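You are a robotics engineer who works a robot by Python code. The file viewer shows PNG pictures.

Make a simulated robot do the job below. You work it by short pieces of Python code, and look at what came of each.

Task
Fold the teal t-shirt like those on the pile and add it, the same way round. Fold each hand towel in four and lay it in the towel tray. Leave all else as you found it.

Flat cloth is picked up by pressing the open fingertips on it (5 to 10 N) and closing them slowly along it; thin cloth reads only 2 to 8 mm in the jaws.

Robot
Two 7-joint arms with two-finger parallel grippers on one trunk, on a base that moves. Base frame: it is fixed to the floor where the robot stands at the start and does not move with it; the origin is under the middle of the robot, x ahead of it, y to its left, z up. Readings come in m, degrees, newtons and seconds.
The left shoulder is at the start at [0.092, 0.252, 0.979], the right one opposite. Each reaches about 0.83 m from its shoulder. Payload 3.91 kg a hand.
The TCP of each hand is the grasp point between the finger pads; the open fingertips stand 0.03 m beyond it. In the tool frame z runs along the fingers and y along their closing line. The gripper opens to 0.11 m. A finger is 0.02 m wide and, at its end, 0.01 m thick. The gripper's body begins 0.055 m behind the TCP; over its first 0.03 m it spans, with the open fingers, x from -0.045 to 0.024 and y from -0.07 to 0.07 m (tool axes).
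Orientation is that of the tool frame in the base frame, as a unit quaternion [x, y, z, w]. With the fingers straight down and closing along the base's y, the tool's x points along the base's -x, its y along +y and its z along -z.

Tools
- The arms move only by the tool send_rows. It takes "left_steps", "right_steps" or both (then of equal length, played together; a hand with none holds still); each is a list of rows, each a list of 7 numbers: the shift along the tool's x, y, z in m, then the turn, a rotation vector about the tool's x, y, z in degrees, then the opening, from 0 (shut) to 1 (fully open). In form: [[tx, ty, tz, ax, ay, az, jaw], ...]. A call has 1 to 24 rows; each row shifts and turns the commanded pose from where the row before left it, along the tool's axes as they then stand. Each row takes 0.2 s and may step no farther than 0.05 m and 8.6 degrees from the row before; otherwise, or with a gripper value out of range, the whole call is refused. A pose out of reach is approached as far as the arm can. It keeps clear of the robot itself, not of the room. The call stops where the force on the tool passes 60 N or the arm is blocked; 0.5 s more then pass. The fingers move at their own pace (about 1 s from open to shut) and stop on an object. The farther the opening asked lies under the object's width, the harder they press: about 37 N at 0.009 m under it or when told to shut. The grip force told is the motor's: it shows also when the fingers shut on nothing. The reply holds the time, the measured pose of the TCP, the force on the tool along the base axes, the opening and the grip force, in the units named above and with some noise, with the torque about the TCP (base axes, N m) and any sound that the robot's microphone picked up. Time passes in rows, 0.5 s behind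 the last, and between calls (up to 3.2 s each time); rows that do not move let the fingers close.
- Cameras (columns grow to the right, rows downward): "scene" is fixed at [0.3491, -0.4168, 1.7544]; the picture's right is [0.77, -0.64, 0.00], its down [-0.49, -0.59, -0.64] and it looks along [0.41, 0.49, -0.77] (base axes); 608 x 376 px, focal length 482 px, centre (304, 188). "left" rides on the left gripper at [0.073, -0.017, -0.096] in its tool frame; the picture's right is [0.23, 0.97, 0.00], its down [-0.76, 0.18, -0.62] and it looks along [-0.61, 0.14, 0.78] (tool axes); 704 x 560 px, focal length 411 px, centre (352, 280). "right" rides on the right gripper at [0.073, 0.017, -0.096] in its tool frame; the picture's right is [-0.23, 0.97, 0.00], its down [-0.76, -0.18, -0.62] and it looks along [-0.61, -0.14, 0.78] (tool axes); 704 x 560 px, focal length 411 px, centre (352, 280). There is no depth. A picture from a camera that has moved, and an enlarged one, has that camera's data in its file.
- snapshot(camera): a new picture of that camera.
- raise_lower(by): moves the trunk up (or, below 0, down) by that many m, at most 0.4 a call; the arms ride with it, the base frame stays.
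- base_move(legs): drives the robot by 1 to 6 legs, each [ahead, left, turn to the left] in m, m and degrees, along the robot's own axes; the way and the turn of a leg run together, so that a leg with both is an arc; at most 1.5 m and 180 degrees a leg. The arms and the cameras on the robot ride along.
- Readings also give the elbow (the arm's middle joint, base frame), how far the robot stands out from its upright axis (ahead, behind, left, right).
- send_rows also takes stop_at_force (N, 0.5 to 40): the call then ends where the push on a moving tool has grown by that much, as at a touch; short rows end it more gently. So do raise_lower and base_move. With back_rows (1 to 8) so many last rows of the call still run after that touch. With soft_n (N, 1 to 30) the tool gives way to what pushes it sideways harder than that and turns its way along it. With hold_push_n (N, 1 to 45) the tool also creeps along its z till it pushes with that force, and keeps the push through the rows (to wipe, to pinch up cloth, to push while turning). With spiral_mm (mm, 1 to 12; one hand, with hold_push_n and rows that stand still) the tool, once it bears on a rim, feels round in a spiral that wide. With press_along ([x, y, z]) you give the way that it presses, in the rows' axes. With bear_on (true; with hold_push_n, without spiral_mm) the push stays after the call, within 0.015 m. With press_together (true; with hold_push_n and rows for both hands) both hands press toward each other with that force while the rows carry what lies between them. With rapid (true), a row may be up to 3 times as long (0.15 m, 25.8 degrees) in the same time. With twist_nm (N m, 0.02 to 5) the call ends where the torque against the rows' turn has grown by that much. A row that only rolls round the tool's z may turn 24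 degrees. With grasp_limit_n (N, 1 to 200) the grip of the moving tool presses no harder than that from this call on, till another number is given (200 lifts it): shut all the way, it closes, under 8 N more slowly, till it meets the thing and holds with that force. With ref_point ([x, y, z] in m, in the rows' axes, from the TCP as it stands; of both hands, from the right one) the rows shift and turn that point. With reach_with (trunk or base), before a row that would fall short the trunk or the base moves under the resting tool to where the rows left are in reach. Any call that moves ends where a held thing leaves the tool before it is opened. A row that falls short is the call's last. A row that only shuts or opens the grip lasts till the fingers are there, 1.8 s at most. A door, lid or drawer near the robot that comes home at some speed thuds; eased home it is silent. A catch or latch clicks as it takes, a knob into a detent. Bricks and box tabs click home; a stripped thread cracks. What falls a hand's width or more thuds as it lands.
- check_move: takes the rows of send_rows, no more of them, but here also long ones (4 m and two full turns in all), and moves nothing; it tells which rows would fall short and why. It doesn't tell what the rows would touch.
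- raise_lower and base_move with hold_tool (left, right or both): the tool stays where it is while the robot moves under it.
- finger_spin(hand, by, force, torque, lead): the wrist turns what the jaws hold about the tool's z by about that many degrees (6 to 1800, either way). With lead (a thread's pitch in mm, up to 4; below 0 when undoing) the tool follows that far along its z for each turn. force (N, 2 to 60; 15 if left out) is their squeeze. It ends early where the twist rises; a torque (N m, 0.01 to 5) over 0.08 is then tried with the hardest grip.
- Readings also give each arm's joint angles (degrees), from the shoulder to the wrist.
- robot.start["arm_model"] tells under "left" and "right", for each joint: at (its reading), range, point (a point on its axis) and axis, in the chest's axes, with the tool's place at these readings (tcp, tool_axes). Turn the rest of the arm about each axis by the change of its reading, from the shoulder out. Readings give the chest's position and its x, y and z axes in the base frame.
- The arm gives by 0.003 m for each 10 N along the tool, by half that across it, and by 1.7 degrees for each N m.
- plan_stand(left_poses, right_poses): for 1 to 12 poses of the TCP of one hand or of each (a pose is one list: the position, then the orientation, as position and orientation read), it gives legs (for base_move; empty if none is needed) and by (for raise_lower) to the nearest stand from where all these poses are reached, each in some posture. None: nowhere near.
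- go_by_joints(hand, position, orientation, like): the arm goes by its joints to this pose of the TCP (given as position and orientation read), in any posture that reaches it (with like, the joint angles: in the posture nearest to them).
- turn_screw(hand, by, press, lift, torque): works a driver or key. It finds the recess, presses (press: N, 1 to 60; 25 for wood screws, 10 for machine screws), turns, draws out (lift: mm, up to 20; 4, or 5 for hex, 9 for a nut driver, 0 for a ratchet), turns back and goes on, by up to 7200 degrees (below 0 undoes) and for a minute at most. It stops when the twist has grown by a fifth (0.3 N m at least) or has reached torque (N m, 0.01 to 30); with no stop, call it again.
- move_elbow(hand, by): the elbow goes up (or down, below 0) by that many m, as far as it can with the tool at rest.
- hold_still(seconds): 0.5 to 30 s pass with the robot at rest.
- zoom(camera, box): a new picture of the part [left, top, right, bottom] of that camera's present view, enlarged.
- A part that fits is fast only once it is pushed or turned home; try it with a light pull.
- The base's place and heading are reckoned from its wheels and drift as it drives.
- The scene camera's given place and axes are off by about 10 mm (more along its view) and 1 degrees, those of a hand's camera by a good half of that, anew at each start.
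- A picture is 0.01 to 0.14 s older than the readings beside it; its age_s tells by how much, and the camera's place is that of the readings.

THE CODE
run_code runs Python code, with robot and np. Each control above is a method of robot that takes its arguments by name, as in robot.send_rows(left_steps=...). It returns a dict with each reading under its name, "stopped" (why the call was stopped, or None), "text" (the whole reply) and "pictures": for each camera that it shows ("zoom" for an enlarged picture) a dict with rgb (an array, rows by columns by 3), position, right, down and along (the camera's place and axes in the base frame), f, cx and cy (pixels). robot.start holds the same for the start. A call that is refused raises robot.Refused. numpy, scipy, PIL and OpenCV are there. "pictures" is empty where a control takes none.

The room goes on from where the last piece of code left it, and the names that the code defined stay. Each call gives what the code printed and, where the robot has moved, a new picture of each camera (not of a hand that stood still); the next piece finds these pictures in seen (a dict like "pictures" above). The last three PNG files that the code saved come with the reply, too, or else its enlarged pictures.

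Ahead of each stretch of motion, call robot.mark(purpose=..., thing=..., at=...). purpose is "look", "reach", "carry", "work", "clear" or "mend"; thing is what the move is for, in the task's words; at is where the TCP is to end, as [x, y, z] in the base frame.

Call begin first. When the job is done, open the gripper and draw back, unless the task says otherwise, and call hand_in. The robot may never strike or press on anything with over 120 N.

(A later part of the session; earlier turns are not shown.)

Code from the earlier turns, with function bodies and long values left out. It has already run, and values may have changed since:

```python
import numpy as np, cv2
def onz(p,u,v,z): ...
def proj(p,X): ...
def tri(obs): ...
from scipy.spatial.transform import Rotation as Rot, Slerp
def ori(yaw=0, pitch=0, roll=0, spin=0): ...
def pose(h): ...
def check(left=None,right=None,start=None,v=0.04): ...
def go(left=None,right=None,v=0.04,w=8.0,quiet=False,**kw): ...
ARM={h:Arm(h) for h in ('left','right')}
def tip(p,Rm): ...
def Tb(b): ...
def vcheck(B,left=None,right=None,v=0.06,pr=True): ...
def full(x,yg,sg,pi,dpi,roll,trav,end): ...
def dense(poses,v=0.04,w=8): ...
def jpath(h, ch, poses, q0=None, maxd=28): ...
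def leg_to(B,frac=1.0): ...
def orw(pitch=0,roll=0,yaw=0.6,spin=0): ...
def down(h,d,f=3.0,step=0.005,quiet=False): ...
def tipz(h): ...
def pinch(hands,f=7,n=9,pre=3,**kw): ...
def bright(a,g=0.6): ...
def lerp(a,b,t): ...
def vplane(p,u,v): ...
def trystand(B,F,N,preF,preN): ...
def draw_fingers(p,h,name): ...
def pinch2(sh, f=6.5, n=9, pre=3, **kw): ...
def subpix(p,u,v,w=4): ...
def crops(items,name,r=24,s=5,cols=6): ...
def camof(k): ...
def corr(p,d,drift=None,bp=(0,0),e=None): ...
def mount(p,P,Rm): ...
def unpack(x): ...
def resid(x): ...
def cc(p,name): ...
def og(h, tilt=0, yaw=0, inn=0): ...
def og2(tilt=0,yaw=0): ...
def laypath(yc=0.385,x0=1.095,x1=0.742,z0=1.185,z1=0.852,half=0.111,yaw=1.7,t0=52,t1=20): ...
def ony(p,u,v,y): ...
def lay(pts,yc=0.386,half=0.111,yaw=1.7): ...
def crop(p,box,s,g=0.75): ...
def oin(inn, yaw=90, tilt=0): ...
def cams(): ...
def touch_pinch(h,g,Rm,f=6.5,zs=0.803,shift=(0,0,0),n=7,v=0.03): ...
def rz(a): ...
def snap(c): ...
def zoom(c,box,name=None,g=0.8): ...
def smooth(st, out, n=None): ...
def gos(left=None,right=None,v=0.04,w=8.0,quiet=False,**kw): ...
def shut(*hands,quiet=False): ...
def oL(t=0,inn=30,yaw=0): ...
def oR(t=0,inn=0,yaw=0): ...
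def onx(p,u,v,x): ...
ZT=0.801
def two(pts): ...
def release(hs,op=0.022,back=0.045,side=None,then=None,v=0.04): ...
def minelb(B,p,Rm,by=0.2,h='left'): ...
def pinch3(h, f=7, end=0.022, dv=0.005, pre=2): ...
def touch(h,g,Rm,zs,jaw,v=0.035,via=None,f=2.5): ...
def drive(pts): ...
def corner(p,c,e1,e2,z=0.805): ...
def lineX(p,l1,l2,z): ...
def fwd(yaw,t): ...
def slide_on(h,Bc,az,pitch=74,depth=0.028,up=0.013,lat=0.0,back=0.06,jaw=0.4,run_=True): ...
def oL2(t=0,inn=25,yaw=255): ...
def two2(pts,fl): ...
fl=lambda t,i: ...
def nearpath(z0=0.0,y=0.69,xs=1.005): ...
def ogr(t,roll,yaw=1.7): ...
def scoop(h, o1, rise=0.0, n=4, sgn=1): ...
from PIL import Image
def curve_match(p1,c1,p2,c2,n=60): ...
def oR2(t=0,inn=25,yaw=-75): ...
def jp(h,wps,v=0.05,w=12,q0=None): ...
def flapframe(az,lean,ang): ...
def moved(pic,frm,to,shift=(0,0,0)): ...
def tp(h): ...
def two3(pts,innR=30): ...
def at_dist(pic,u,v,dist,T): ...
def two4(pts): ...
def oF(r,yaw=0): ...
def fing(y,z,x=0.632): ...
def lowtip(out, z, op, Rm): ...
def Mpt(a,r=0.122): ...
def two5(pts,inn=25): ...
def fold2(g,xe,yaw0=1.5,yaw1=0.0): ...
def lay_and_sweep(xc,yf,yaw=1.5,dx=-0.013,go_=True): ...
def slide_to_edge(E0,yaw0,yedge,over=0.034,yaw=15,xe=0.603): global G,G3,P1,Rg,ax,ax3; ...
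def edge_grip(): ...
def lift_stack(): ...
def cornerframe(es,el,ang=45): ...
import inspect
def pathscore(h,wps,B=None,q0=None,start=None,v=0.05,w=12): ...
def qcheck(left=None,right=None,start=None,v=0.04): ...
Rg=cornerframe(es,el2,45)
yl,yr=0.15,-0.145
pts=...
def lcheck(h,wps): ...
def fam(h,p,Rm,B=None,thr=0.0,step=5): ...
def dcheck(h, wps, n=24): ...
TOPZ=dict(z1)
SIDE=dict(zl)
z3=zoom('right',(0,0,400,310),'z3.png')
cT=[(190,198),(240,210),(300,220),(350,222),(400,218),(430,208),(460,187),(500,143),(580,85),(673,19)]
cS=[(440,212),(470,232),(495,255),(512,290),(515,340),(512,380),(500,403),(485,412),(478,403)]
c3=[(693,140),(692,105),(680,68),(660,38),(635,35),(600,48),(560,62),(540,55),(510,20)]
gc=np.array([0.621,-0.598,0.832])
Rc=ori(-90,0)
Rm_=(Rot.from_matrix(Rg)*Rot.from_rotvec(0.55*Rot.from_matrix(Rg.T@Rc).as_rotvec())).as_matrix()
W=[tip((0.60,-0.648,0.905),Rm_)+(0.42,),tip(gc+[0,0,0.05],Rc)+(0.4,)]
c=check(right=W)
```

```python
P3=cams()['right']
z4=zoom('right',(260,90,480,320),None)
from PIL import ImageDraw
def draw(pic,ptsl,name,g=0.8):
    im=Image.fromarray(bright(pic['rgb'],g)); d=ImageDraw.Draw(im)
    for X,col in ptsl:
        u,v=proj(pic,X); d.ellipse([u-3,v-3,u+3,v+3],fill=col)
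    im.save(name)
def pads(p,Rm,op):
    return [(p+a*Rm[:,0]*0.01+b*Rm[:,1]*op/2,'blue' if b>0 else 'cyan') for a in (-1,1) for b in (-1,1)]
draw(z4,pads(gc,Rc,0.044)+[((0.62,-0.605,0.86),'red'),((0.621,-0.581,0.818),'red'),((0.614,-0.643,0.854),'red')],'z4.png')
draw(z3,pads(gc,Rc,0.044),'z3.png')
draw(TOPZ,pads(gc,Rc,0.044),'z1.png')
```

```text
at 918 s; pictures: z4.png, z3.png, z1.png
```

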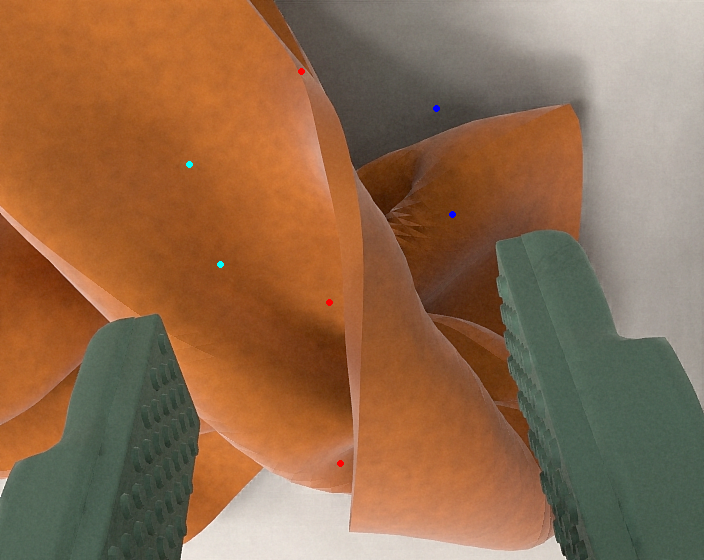

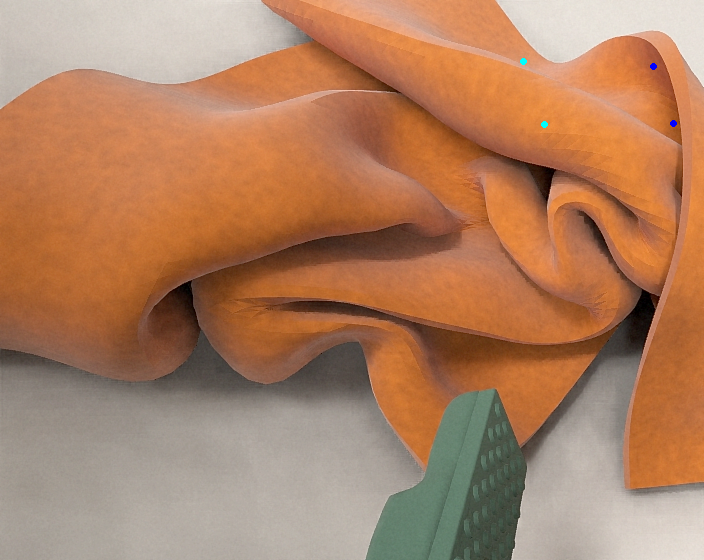

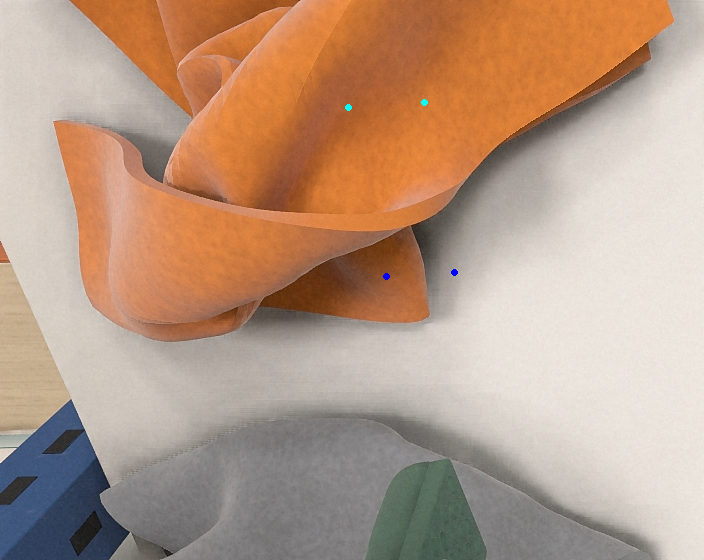

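```python
gc=np.array([0.624,-0.602,0.830])
r=go(right=[tip(gc,Rc)+(0.38,)],v=0.013,quiet=True); r=shut('right')
```

```text
t=919.9 stopped=None base=[0.1998, -0.0567, -0.6]
 left: p=[0.6813, 0.1542, 1.0171] q=[0.509, 0.727, -0.263, 0.378] F=[-0.1, -0.4, 0.4] open=0.048 grip=0.0 j=[109.3, 70.5, -95.8, 115.8, 120.1, -35.3, -44.0] elb=[0.395, 0.4991, 1.168]
 right: p=[0.6238, -0.6024, 0.8603] q=[0.708, 0.706, -0.001, -0.001] F=[-0.6, 0.5, 0.9] open=0.004 grip=36.9 j=[-28.5, 125.0, 1.0, 90.5, 123.7, -39.8, 91.3] elb=[0.4151, -0.5809, 1.276]
at 920 s; pictures: scene, right
```

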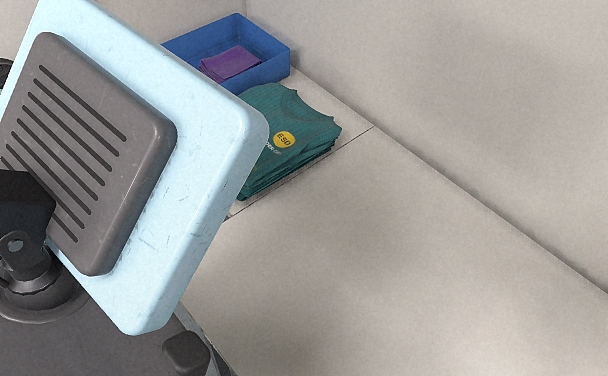

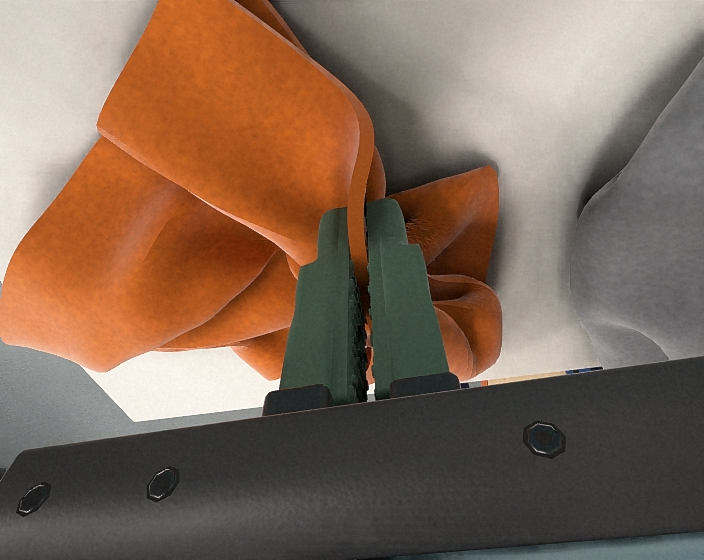

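```python
Wr0=[tip((c,yr,ZT+d),oR(t,0)) for a,b,c,d,t in pts]
def Rx(a): return Rot.from_euler('x',a,degrees=True).as_matrix()
for hy in (30,60,90):
  for tl in (0,20):
   for via in [(0.62,-0.55,1.0),(0.65,-0.45,0.97)]:
    hang=[tip(via,ori(-90+(hy+90)*0.3)),tip((0.62,-0.33,1.16),Rx(tl*0.7)@ori(-90+(hy+90)*0.7)),tip((0.62,-0.17,1.235),Rx(tl)@ori(hy))]
    print(hy,tl,via,lcheck('right',hang+[tip((0.6,-0.27,1.1),ori(80,40)),tip((0.58,-0.15,0.92),ori(70,72))]+Wr0)[:130])
```

```text
30 0 (0.62, -0.55, 1.0) right hand would fall short: row 3, 5, 6, 7, 8, 9, 10, 11 (row 3: joint 2 at its end (1 is at the shoulder); short by 0.037 m and 
30 0 (0.65, -0.45, 0.97) right hand would fall short: row 3, 5, 6, 7, 8, 9, 10, 11 (row 3: joint 2 at its end (1 is at the shoulder); short by 0.037 m and 
30 20 (0.62, -0.55, 1.0) right hand would fall short: row 5, 6, 7, 8, 9, 10, 11 (row 5: joint 1 at its end (1 is at the shoulder); short by 0.038 m and 6.0
30 20 (0.65, -0.45, 0.97) right hand would fall short: row 5, 6, 7, 8, 9, 10, 11 (row 5: joint 1 at its end (1 is at the shoulder); short by 0.038 m and 6.0
60 0 (0.62, -0.55, 1.0) right hand would fall short: row 3, 5, 6, 7, 8, 9, 10, 11 (row 3: joint 2 at its end (1 is at the shoulder); short by 0.037 m and 
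60 0 (0.65, -0.45, 0.97) right hand would fall short: row 3, 5, 6, 7, 8, 9, 10, 11 (row 3: joint 2 at its end (1 is at the shoulder); short by 0.037 m and 
60 20 (0.62, -0.55, 1.0) right hand would fall short: row 5, 6, 7, 8, 9, 10, 11 (row 5: joint 1 at its end (1 is at the shoulder); short by 0.038 m and 6.0
60 20 (0.65, -0.45, 0.97) right hand would fall short: row 5, 6, 7, 8, 9, 10, 11 (row 5: joint 1 at its end (1 is at the shoulder); short by 0.038 m and 6.0
90 0 (0.62, -0.55, 1.0) right hand would fall short: row 3, 5, 6, 7, 8, 9, 10, 11 (row 3: joint 2 at its end (1 is at the shoulder); short by 0.038 m and 
90 0 (0.65, -0.45, 0.97) right hand would fall short: row 3, 5, 6, 7, 8, 9, 10, 11 (row 3: joint 2 at its end (1 is at the shoulder); short by 0.037 m and 
90 20 (0.62, -0.55, 1.0) right hand would fall short: row 5, 6, 7, 8, 9, 10, 11 (row 5: joint 1, 5 at its end (1 is at the shoulder); short by 0.034 m and 
90 20 (0.65, -0.45, 0.97) right hand would fall short: row 5, 6, 7, 8, 9, 10, 11 (row 5: joint 1 at its end (1 is at the shoulder); short by 0.038 m and 6.0
at 920 s; pictures: scene
```

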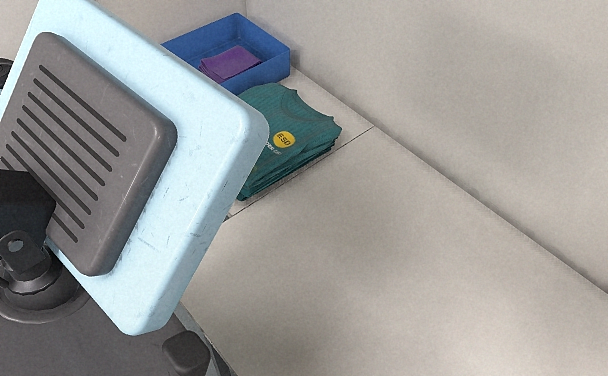

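```python
hang=[tip((0.62,-0.55,1.0),ori(-45)),tip((0.62,-0.33,1.16),Rx(14)@ori(15)),tip((0.62,-0.17,1.235),Rx(20)@ori(60))]
ok=[]
for x in (0.5,0.56,0.62):
  for y in (-0.3,-0.4,-0.5):
    for z in (1.0,1.1,1.2):
      for pt in (50,75):
        t=lcheck('right',hang+[tip((x,y,z),ori(75,pt)),tip((0.56,-0.22,0.93),ori(70,72)),tip((0.58,-0.15,0.92),ori(70,72))]+Wr0)
        if 'every' in t: ok.append((x,y,z,pt))
print(ok)
print([m for m in dir(ARM['right']) if not m.startswith('_')])
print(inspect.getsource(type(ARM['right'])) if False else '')
```

```text
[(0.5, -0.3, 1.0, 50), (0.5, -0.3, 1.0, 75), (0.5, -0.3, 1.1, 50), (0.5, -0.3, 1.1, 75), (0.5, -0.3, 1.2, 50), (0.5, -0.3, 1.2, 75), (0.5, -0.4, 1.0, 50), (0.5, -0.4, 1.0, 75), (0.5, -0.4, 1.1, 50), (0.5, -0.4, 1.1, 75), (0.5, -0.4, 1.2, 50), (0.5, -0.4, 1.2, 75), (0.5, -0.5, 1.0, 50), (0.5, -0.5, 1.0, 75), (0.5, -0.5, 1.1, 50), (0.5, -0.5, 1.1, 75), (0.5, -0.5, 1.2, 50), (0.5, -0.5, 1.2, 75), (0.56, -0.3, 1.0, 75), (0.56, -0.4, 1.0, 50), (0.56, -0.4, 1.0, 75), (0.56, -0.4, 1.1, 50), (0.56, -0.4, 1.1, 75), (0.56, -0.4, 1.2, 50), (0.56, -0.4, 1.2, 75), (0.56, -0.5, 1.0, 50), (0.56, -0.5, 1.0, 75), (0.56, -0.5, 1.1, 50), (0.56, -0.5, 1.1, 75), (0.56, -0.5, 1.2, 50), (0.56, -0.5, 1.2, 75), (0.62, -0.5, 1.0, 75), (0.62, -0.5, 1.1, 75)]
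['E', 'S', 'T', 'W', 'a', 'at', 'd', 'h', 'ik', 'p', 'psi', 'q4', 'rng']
at 920 s; pictures: scene
```

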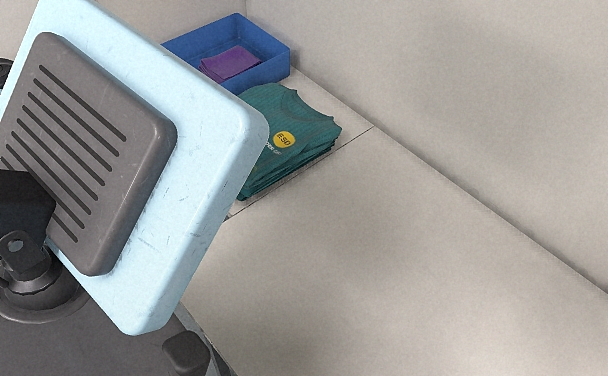

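```python
hang=[tip((0.62,-0.57,0.98),ori(-60)),tip((0.62,-0.40,1.16),Rx(10)@ori(10)),tip((0.62,-0.19,1.24),Rx(18)@ori(70))]
robot.mark(purpose='work',thing='orange hand towel',at=[float(v) for v in hang[-1][0]])
c=check(right=hang)
if 'every row' in c['text']:
    r=gos(right=hang,v=0.035,w=7.5); robot.hold_still(seconds=1.5)
    HL=snap('left'); HR=snap('right'); Image.fromarray(bright(HL['rgb'],0.8)).save('l.png')
```

```text
every row is in reach
t=928.1 stopped=None base=[0.1998, -0.0567, -0.6]
 left: p=[0.6814, 0.1542, 1.0172] q=[0.51, 0.726, -0.264, 0.378] F=[-0.2, 0.0, 0.7] open=0.048 grip=0.1 j=[109.3, 70.5, -95.8, 115.8, 120.0, -35.3, -43.9] elb=[0.395, 0.4991, 1.168]
 right: p=[0.6212, -0.1989, 1.2681] q=[-0.565, 0.811, 0.127, 0.089] F=[-0.5, 0.4, 0.4] open=0.0029 grip=37.1 j=[-18.9, 141.1, 72.7, 98.9, 138.4, -84.3, -12.6] elb=[0.4379, -0.4961, 1.3809]
at 930 s; pictures: scene, right, l.png
```

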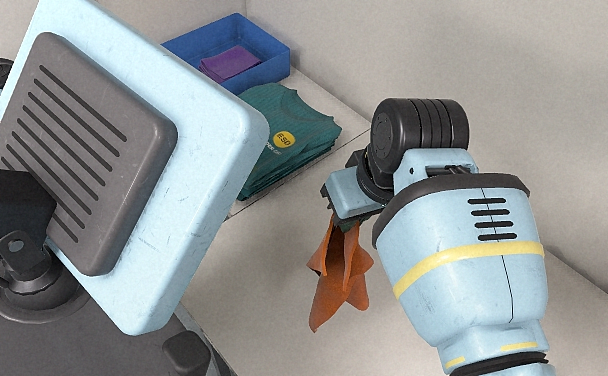

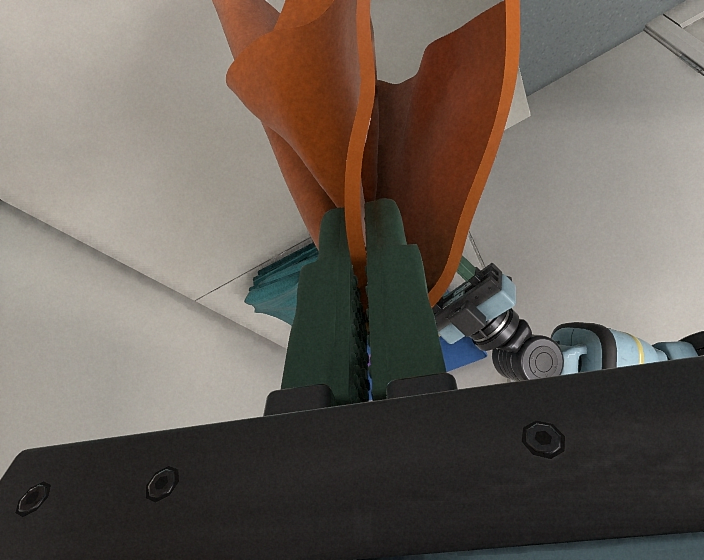

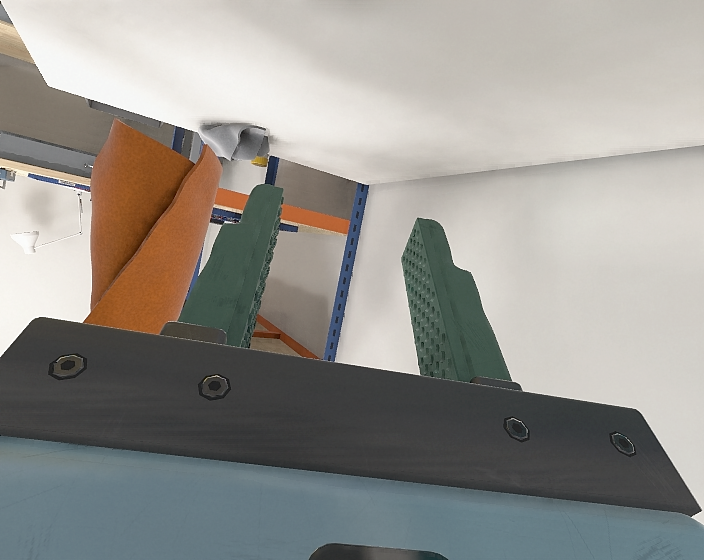

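```python
ZL=zoom('left',(50,95,290,335),'zl.png',0.7)
ZS=zoom('scene',(285,205,405,345),'zs.png',0.6)
ZR=zoom('right',(190,0,550,280),'zr.png',0.6)
```

```text
at 933 s; pictures: zl.png, zs.png, zr.png
```

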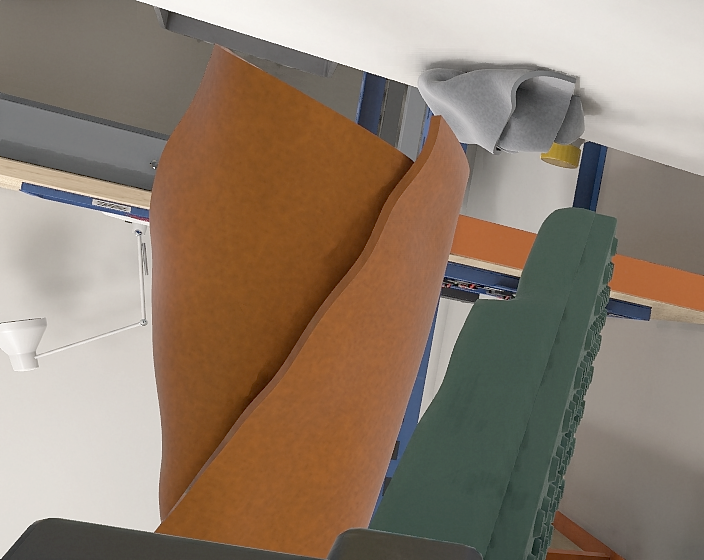

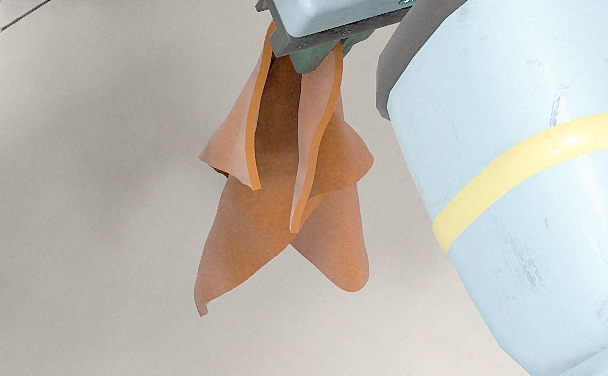

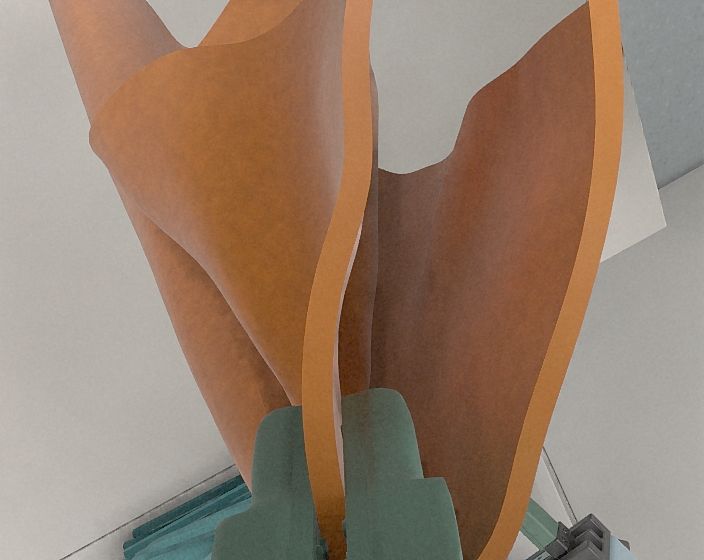

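```python
T=tp('right'); print(T)
C2,e=tri([(ZL,217,45),(ZS,203,315)]); print('C2',C2,e,np.linalg.norm(C2-T))
for y in (-0.10,-0.13,-0.16,-0.19):
    X=ony(ZL,441,116,y); print(y,X,np.linalg.norm(X-T),proj(ZS,X),proj(ZR,X))
X,e=tri([(ZL,468,172),(ZS,362,285)]); print('lobe',X,e)
for u,v in [(415,165),(390,195),(365,250),(320,310),(250,405)]: print(ony(ZL,u,v,-0.14))
```

```text
[ 0.621 -0.19   1.24 ]
C2 [ 0.599 -0.14   0.931] [array([23.6, 13.3]), array([-9.8,  7. ])] 0.3132039710257439
-0.1 [ 0.665 -0.1    0.939] 0.3165616057711452 [228.23  219.436] [250.526 147.743]
-0.13 [ 0.668 -0.13   0.933] 0.31576047031876525 [259.664 250.746] [205.973  95.607]
-0.16 [ 0.672 -0.16   0.927] 0.3179545898344738 [291.701 282.656] [157.214  38.548]
-0.19 [ 0.675 -0.19   0.921] 0.32308294599227605 [324.358 315.185] [103.623 -24.166]
lobe [ 0.696 -0.197  0.943] [array([9.5, 7. ]), array([-4.8,  5.7])]
[ 0.663 -0.14   0.952]
[ 0.656 -0.14   0.966]
[ 0.65  -0.14   0.989]
[ 0.638 -0.14   1.015]
[ 0.62  -0.14   1.055]
at 933 s; pictures: none, as the robot has not moved
```

```python
C1=np.array([0.668,-0.125,0.933])
ptsL=[(0.61,0.28,0),(0.62,0.2,0),(0.77,0.085,3),(0.73,0.09,14),(0.68,0.06,28),(0.60,0.018,38)]
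for pt in (74,82,90):
  for az in (-60,-72,-85):
    Rg=ori(az,pt); a_=Rg[:,2]
    fin=tip(C1+0.028*a_+[0,0,0.02],Rg); mid=(fin[0]-0.1*a_,Rg)
    hangL=[tip((0.64,-0.02,1.1),ori(az,45)),tip((0.62,0.05,1.235),ori(-90,20))]
    WL=[tip((a,yl,ZT+b),oL2(t,0,270)) for a,b,t in ptsL]
    print(pt,az,lcheck('left',[mid,fin]+hangL+WL)[:140])
```

```text
74 -60 every row is in reach
74 -72 every row is in reach
74 -85 every row is in reach
82 -60 every row is in reach
82 -72 every row is in reach
82 -85 every row is in reach
90 -60 every row is in reach
90 -72 every row is in reach
90 -85 every row is in reach
at 933 s; pictures: scene
```

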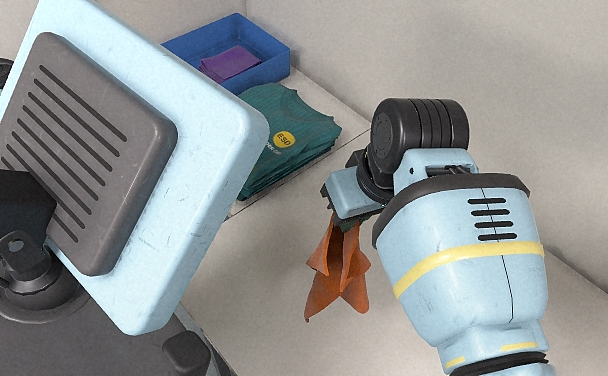

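```python
Rg=ori(-72,86); a_=Rg[:,2]
fin=tip(C1+0.028*a_+[0,0,0.02],Rg); mid=(fin[0]-0.10*a_,Rg)
robot.mark(purpose='reach',thing='orange hand towel',at=[float(v) for v in fin[0]])
ZL0=zoom('left',(50,95,290,335),'zl0.png',0.7)
c=check(left=[mid])
if 'every row' in c['text']:
    r=gos(left=[(*mid,0.4)],v=0.03,w=6)
    ZS=zoom('scene',(255,205,405,345),'zs.png',0.6)
```

```text
every row is in reach
t=935.3 stopped=None base=[0.1998, -0.0567, -0.6]
 left: p=[0.6368, -0.0279, 0.9607] q=[0.427, 0.594, -0.401, 0.551] F=[-0.2, -0.2, 0.8] open=0.0449 grip=0.1 j=[64.0, 47.3, -70.5, 117.1, 125.8, -7.0, -71.7] elb=[0.427, 0.4199, 1.0011]
 right: p=[0.6213, -0.1986, 1.2678] q=[-0.565, 0.811, 0.127, 0.089] F=[-0.6, 0.3, 0.1] open=0.0029 grip=36.9 j=[-18.9, 141.1, 72.6, 98.9, 138.4, -84.2, -12.6] elb=[0.4379, -0.4961, 1.3809]
at 936 s; pictures: scene, left, zl0.png, zs.png
```

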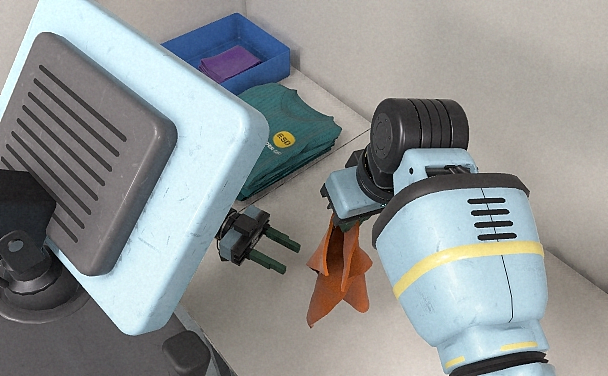

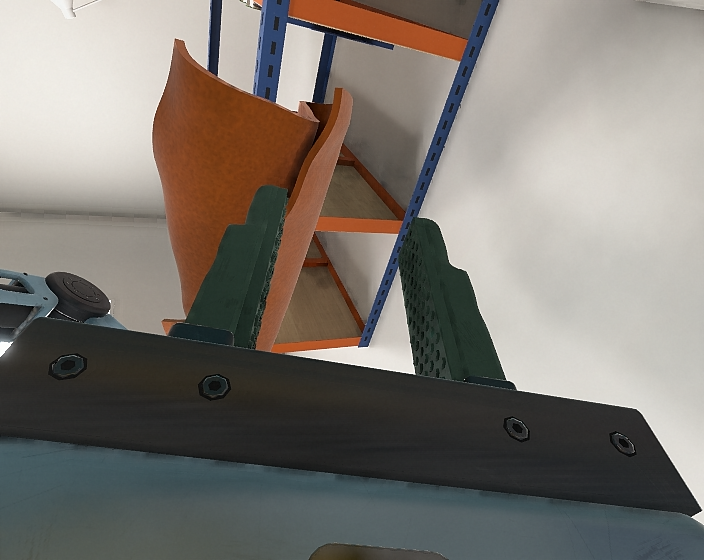

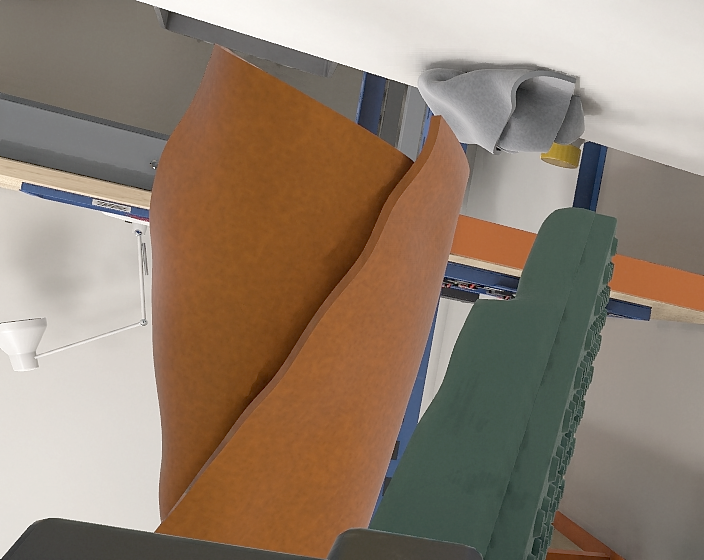

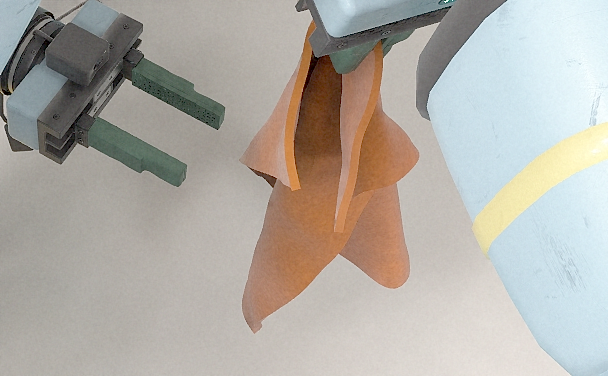

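```python
robot.hold_still(seconds=1.0)
ZL1=zoom('left',(140,20,440,260),'zl.png',0.7)
ZS=zoom('scene',(255,205,405,345),'zs.png',0.6)
print(proj(ZL1,C1))
```

```text
[505.061 212.38 ]
at 937 s; pictures: scene, zl.png, zs.png
```

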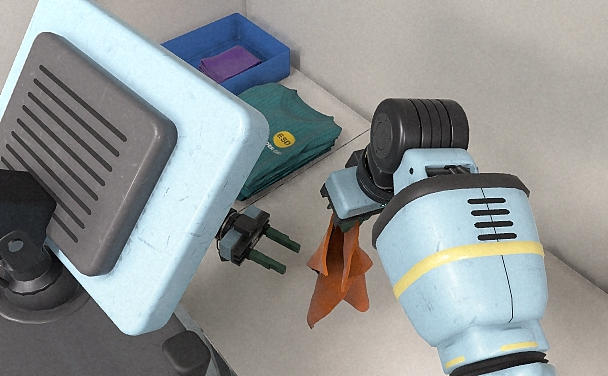

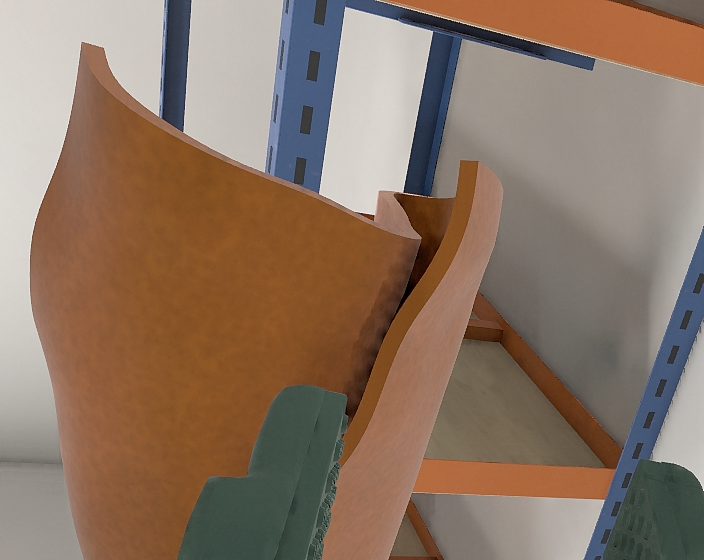

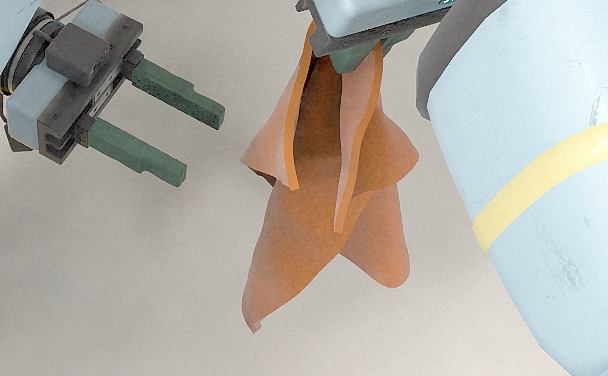

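```python
X1,e=tri([(ZL0,438,116),(ZL1,469,161)]); print('C1',X1,e)
X2,e=tri([(ZL0,217,45),(ZL1,92,44)]); print('C2',X2,e)
X2b,e=tri([(ZS,255,332),(ZL1,92,44)]); print('C2b',X2b,e)
c0=[(438,116),(428,140),(415,165),(390,195),(368,245),(320,310),(280,370),(250,405)]
c1=[(469,161),(465,200),(452,245),(425,290),(398,325),(375,385),(350,445)]
curve_match(ZL1,c1,ZL0,c0,200)
for y in (-0.13,-0.15,-0.17,-0.19,-0.21): print(y,ony(ZL1,420,239,y),ony(ZL1,502,190,y),ony(ZL1,378,192,y),proj(ZL0,ony(ZL1,420,239,y)),proj(ZS,ony(ZL1,420,239,y)))
```

```text
C1 [ 0.669 -0.153  0.929] [array([-1.9,  0.7]), array([ 3.2, -1.3])]
C2 [ 0.59  -0.165  0.924] [array([-0.8, -0.1]), array([ 1.4, -0.1])]
C2b [ 0.598 -0.155  0.925] [array([-9.7, 10.3]), array([48.7, 27.2])]
(469, 161) [ 0.67  -0.157  0.93 ] 0.2 (436, 121)
(465, 200) [ 0.668 -0.149  0.937] 0.7 (431, 134)
(452, 245) [ 0.665 -0.144  0.946] 0.9 (421, 153)
(425, 290) [ 0.661 -0.143  0.957] 0.6 (406, 176)
(398, 325) [ 0.656 -0.144  0.966] 0.6 (390, 196)
(375, 385) [ 0.652 -0.142  0.981] 0.3 (374, 231)
(350, 445) [ 0.647 -0.137  0.995] 0.7 (355, 262)
-0.13 [ 0.653 -0.13   0.942] [ 0.668 -0.13   0.93 ] [ 0.642 -0.13   0.934] [394.599 128.077] [283.821 257.442]
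-0.15 [ 0.659 -0.15   0.947] [ 0.676 -0.15   0.934] [ 0.648 -0.15   0.939] [404.333 153.39 ] [310.817 269.238]
-0.17 [ 0.666 -0.17   0.953] [ 0.685 -0.17   0.938] [ 0.653 -0.17   0.943] [413.06  176.086] [338.493 281.331]
-0.19 [ 0.672 -0.19   0.958] [ 0.693 -0.19   0.941] [ 0.659 -0.19   0.948] [420.929 196.551] [366.876 293.734]
-0.21 [ 0.679 -0.21   0.963] [ 0.701 -0.21   0.945] [ 0.664 -0.21   0.952] [428.061 215.098] [395.993 306.457]
at 937 s; pictures: none, as the robot has not moved
```

```python
Rg=ori(-56,90); a_=Rg[:,2]; n_=Rg[:,1]; print(a_,n_)
Ed=np.array([0.667,-0.147,0.940])   # long edge at finger height
fin=tip(Ed+0.028*a_+0.009*n_,Rg); mid=(fin[0]-0.042*a_,Rg)
c=check(left=[mid,fin])
if 'every row' in c['text']:
    r=gos(left=[(*mid,0.33)],v=0.018,w=4)
    ZL2=zoom('left',(220,60,460,290),None)
    draw(ZL2,pads(fin[0]+0.03*a_,Rg,0.036)+[(X1,'red'),(Ed,'yellow')],'zl.png',0.7)
```

```text
[ 0.559 -0.829 -0.   ] [ 0.829  0.559 -0.   ]
every row is in reach
t=939.2 stopped=None base=[0.1998, -0.0567, -0.6]
 left: p=[0.6496, -0.1063, 0.9399] q=[0.335, 0.623, -0.332, 0.625] F=[-0.1, -0.2, 0.6] open=0.0359 grip=0.0 j=[70.7, 32.9, -87.2, 113.3, 130.7, 25.8, -80.0] elb=[0.477, 0.3501, 0.9831]
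 right: p=[0.6213, -0.1986, 1.2677] q=[-0.565, 0.811, 0.127, 0.089] F=[-0.8, 0.2, 0.1] open=0.0029 grip=37.0 j=[-18.9, 141.2, 72.6, 98.9, 138.4, -84.2, -12.5] elb=[0.4379, -0.4961, 1.3809]
at 939 s; pictures: scene, left, zl.png
```

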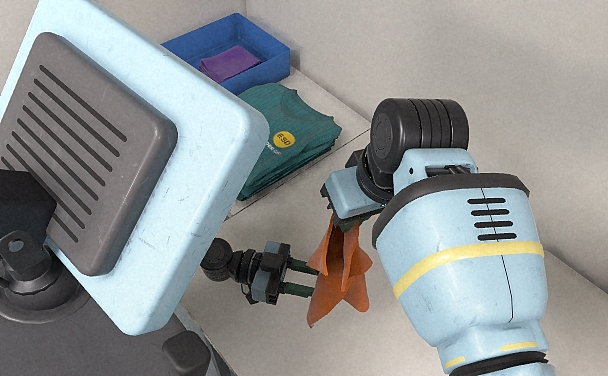

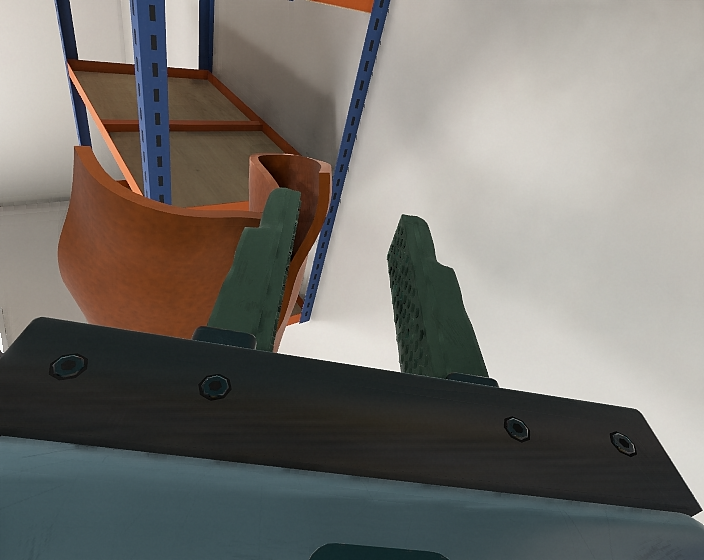

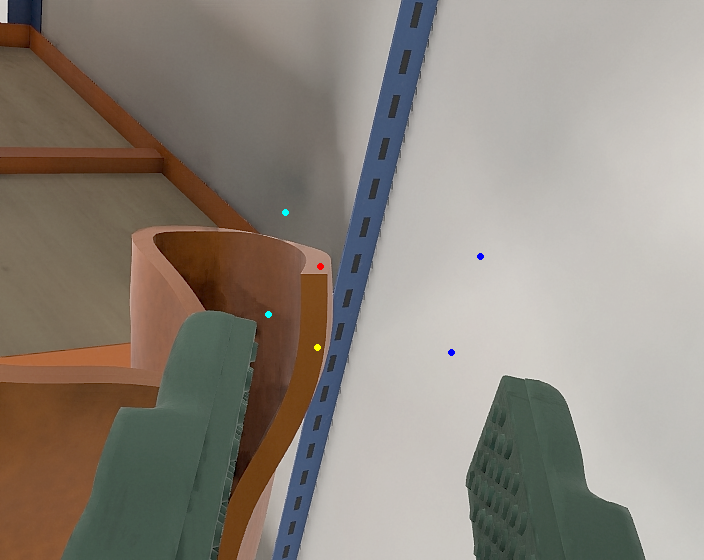

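```python
def intool(h,X):
    p,Rm=pose(h); return Rm.T@(np.array(X)-p-0.03*Rm[:,2])
X1b,e=tri([(ZL2,315,273),(ZL1,469,161)]); print('C1',X1b,e,intool('left',X1b))
X,e=tri([(ZL2,135,236),(ZL1,379,192)]); print('far bend',X,e,intool('left',X))
s1=[(469,161),(488,172),(498,188),(480,200),(450,200),(420,197),(390,193)]
s2=[(315,273),(315,258),(290,243),(250,233),(200,229),(160,230),(140,238)]
curve_match(ZL2,s2,ZL1,s1,200)
for y in (-0.155,-0.165,-0.175,-0.185,-0.195):
    X=ony(ZL1,420,239,y); print(y,X,proj(ZL2,X),intool('left',X))
l2=[(315,273),(313,320),(305,370),(285,420),(255,470),(235,520)]
curve_match(ZL2,l2,ZL1,c1,200)
```

```text
C1 [ 0.668 -0.153  0.93 ] [array([ 1.4, -1. ]), array([-1. ,  0.7])] [ 0.01  -0.011  0.019]
far bend [ 0.666 -0.216  0.953] [array([ 0., -0.]), array([-0.,  0.])] [-0.014 -0.047  0.071]
(315, 273) [ 0.681 -0.171  0.94 ] 0.4 (486, 196)
(315, 258) [ 0.673 -0.161  0.931] 0.0 (476, 165)
(290, 243) [ 0.689 -0.193  0.945] 0.0 (484, 197)
(250, 233) [ 0.689 -0.208  0.95 ] 0.2 (463, 200)
(200, 229) [ 0.682 -0.217  0.953] 0.2 (429, 198)
(160, 230) [ 0.674 -0.22   0.954] 0.4 (400, 194)
(140, 238) [ 0.669 -0.218  0.954] 8.7 (390, 193)
-0.155 [ 0.661 -0.155  0.949] [253.363 371.762] [-0.009 -0.018  0.017]
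-0.165 [ 0.664 -0.165  0.951] [240.958 353.074] [-0.011 -0.02   0.027]
-0.175 [ 0.667 -0.175  0.954] [229.758 336.201] [-0.014 -0.023  0.037]
-0.185 [ 0.671 -0.185  0.956] [219.595 320.89 ] [-0.017 -0.026  0.047]
-0.195 [ 0.674 -0.195  0.959] [210.332 306.935] [-0.019 -0.029  0.057]
(315, 273) [ 0.669 -0.154  0.931] 0.3 (469, 166)
(313, 320) [ 0.669 -0.152  0.938] 0.2 (465, 201)
(305, 370) [ 0.667 -0.149  0.946] 0.3 (454, 238)
(285, 420) [ 0.663 -0.147  0.953] 0.6 (436, 272)
(255, 470) [ 0.659 -0.146  0.963] 0.6 (410, 309)
(235, 520) [ 0.655 -0.143  0.97 ] 0.4 (391, 343)
at 939 s; pictures: none, as the robot has not moved
```

```python
p,Rm=pose('left')
r=go(left=[(p+0.046*Rm[:,2]+[0,0,0.002]+0.001*Rm[:,1],Rm,0.33)],v=0.012)
ZL3=zoom('left',(220,120,460,350),'zl.png',0.7)
```

```text
t=940.5 stopped=None base=[0.1998, -0.0567, -0.6]
 left: p=[0.6759, -0.1429, 0.9417] q=[0.334, 0.623, -0.332, 0.625] F=[0.0, -0.4, 0.5] open=0.0359 grip=0.0 j=[73.5, 25.8, -87.4, 105.6, 132.9, 25.1, -79.8] elb=[0.4989, 0.312, 0.9829]
 right: p=[0.6213, -0.1986, 1.2678] q=[-0.565, 0.811, 0.127, 0.089] F=[-0.5, 0.0, 0.2] open=0.0029 grip=36.6 j=[-18.8, 141.2, 72.6, 98.9, 138.4, -84.2, -12.5] elb=[0.4379, -0.4961, 1.3809]
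at 941 s; pictures: scene, left, zl.png
```

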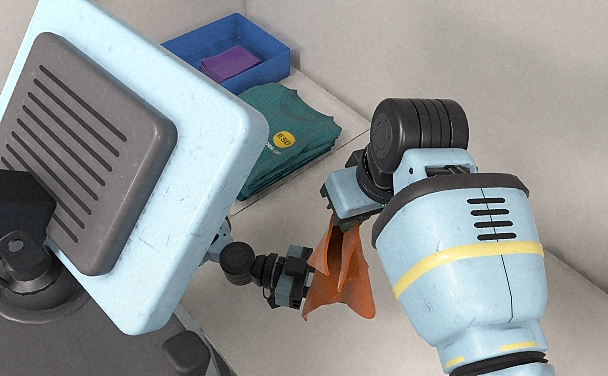

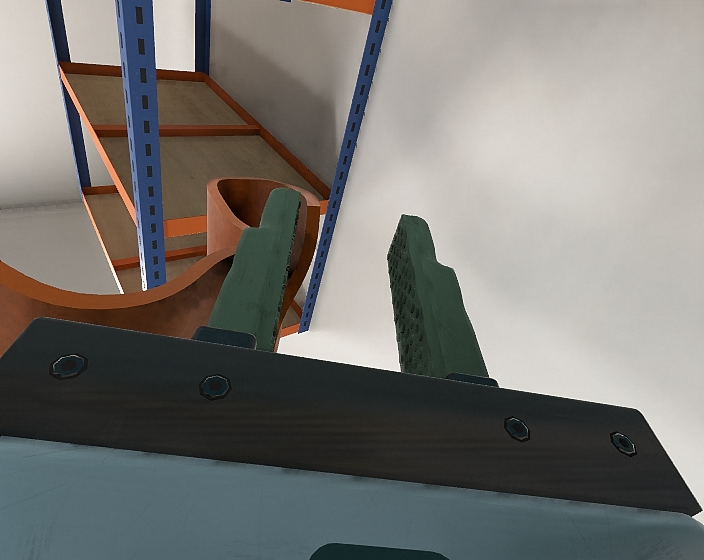

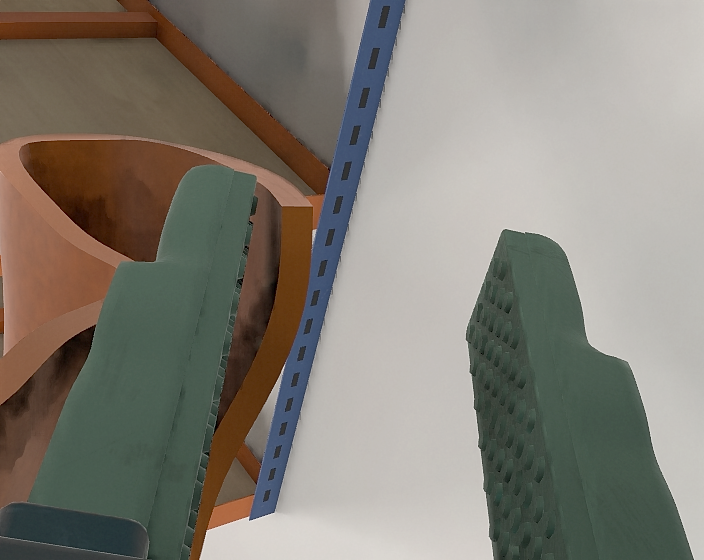

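```python
for z in (0.928,0.931,0.934,0.938):
    X=onz(ZL3,297,207,z); print(z,X,intool('left',X))
ZS=zoom('scene',(255,225,405,345),'zs.png',0.6)
ZR=zoom('right',(190,0,550,280),'zr.png',0.6)
ZL4=zoom('left',(0,120,400,380),'zl.png',0.6)
```

```text
0.928 [ 0.674 -0.162  0.928] [ 0.014 -0.013 -0.015]
0.931 [ 0.677 -0.167  0.931] [ 0.011 -0.013 -0.01 ]
0.934 [ 0.68  -0.171  0.934] [ 0.008 -0.012 -0.004]
0.938 [ 0.684 -0.177  0.938] [ 0.004 -0.012  0.003]
at 944 s; pictures: zs.png, zr.png, zl.png
```

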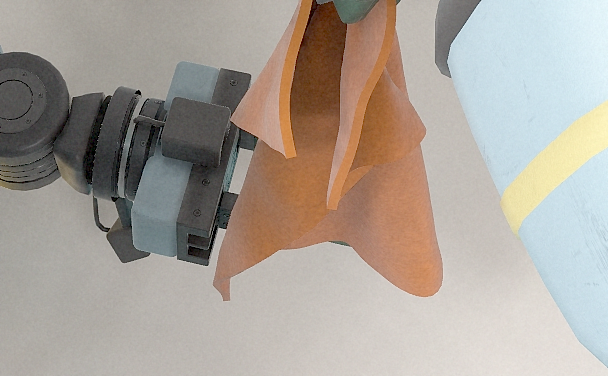

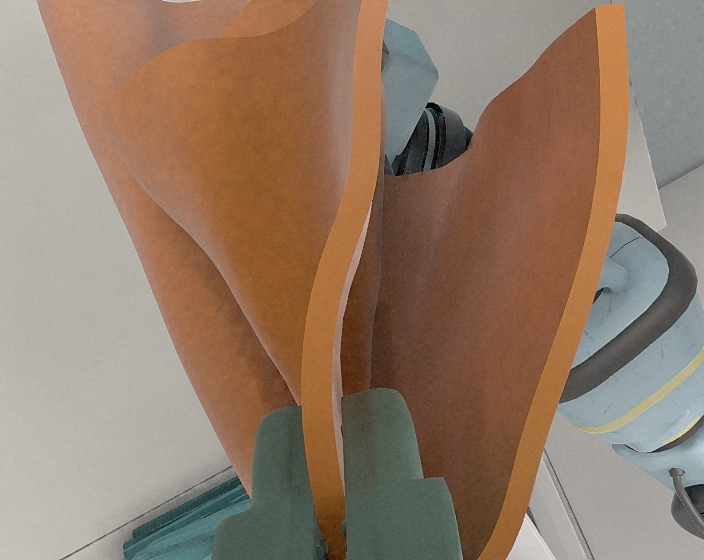

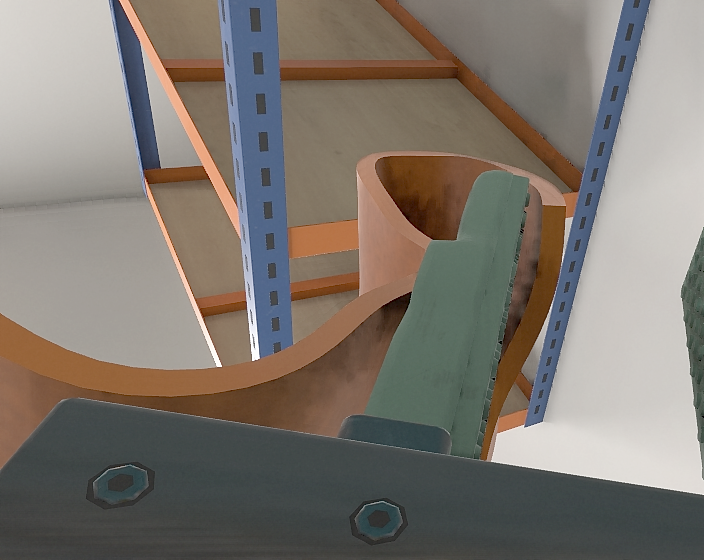

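```python
p,Rm=pose('left')
r=go(left=[(p+[0,0,-0.007]+0.002*Rm[:,1],Rm,0.33)]*5,v=0.004)
ZL3=zoom('left',(120,120,460,380),'zl.png',0.7)
```

```text
t=944.9 stopped=None base=[0.1998, -0.0567, -0.6]
 left: p=[0.6782, -0.1428, 0.935] q=[0.334, 0.623, -0.332, 0.625] F=[0.0, -0.2, 0.9] open=0.0359 grip=0.0 j=[72.3, 25.6, -86.6, 104.5, 131.0, 24.1, -78.8] elb=[0.4961, 0.311, 0.9781]
 right: p=[0.6213, -0.1986, 1.2678] q=[-0.565, 0.811, 0.127, 0.089] F=[-0.6, 0.2, 0.1] open=0.0029 grip=37.0 j=[-18.9, 141.2, 72.6, 98.9, 138.4, -84.2, -12.5] elb=[0.4379, -0.4961, 1.3809]
at 945 s; pictures: scene, left, zl.png
```

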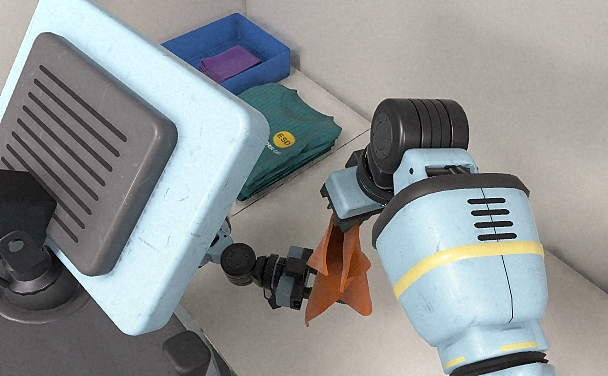

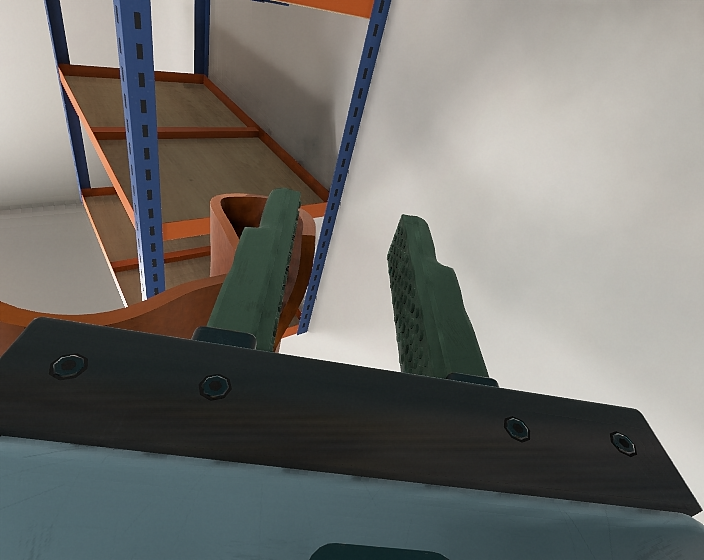

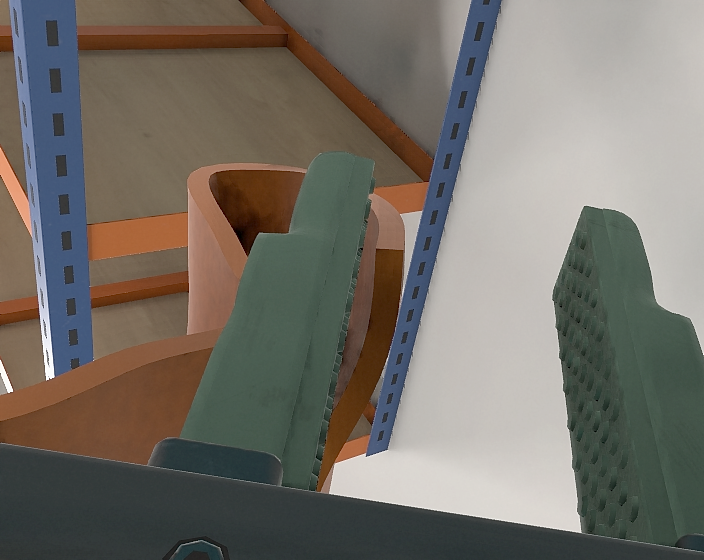

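```python
ZL3=zoom('left',(120,120,460,380),'zl.png',0.7)
for z in (0.928,0.930,0.932):
    X=onz(ZL3,388,250,z); print(z,X,intool('left',X))
X=onz(ZL3,200,166,0.953); print(X)
```

```text
0.928 [ 0.67  -0.156  0.928] [ 0.007 -0.014 -0.024]
0.93 [ 0.672 -0.158  0.93 ] [ 0.005 -0.014 -0.021]
0.932 [ 0.674 -0.161  0.932] [ 0.003 -0.014 -0.018]
[ 0.668 -0.227  0.953]
at 946 s; pictures: zl.png
```

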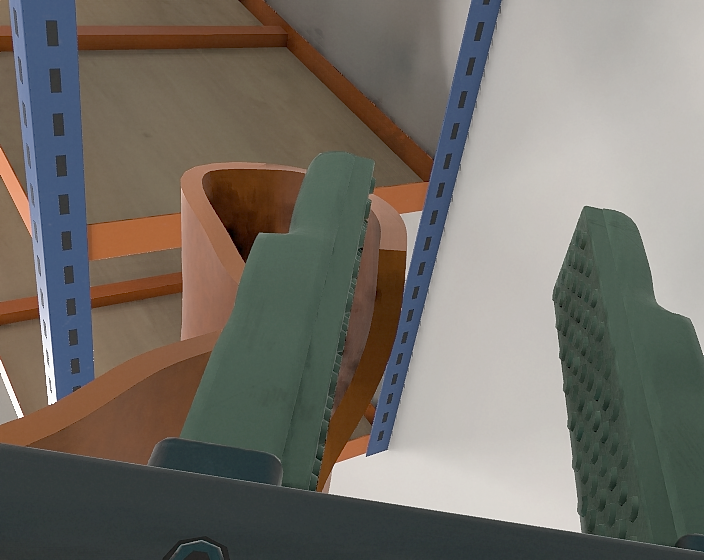

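```python
p,Rm=pose('left')
r=go(left=[(p+0.005*Rm[:,2]+[0,0,0.001],Rm,0.33),(p+0.005*Rm[:,2]+[0,0,0.006],Rm,0.33)],v=0.003,quiet=True)
r=shut('left')
ZL3=zoom('left',(120,120,460,380),'zl.png',0.7)
```

```text
t=947.6 stopped=None base=[0.1998, -0.0567, -0.6]
 left: p=[0.6806, -0.1466, 0.9406] q=[0.334, 0.623, -0.332, 0.624] F=[0.1, -0.2, 0.8] open=0.0026 grip=36.8 j=[73.6, 25.0, -87.2, 104.4, 132.6, 24.7, -79.3] elb=[0.5009, 0.3081, 0.9831]
 right: p=[0.6213, -0.1986, 1.2678] q=[-0.565, 0.811, 0.127, 0.089] F=[-0.7, 0.3, 0.0] open=0.0029 grip=36.3 j=[-18.9, 141.2, 72.6, 98.9, 138.4, -84.2, -12.5] elb=[0.4379, -0.4961, 1.3809]
at 948 s; pictures: scene, left, zl.png
```

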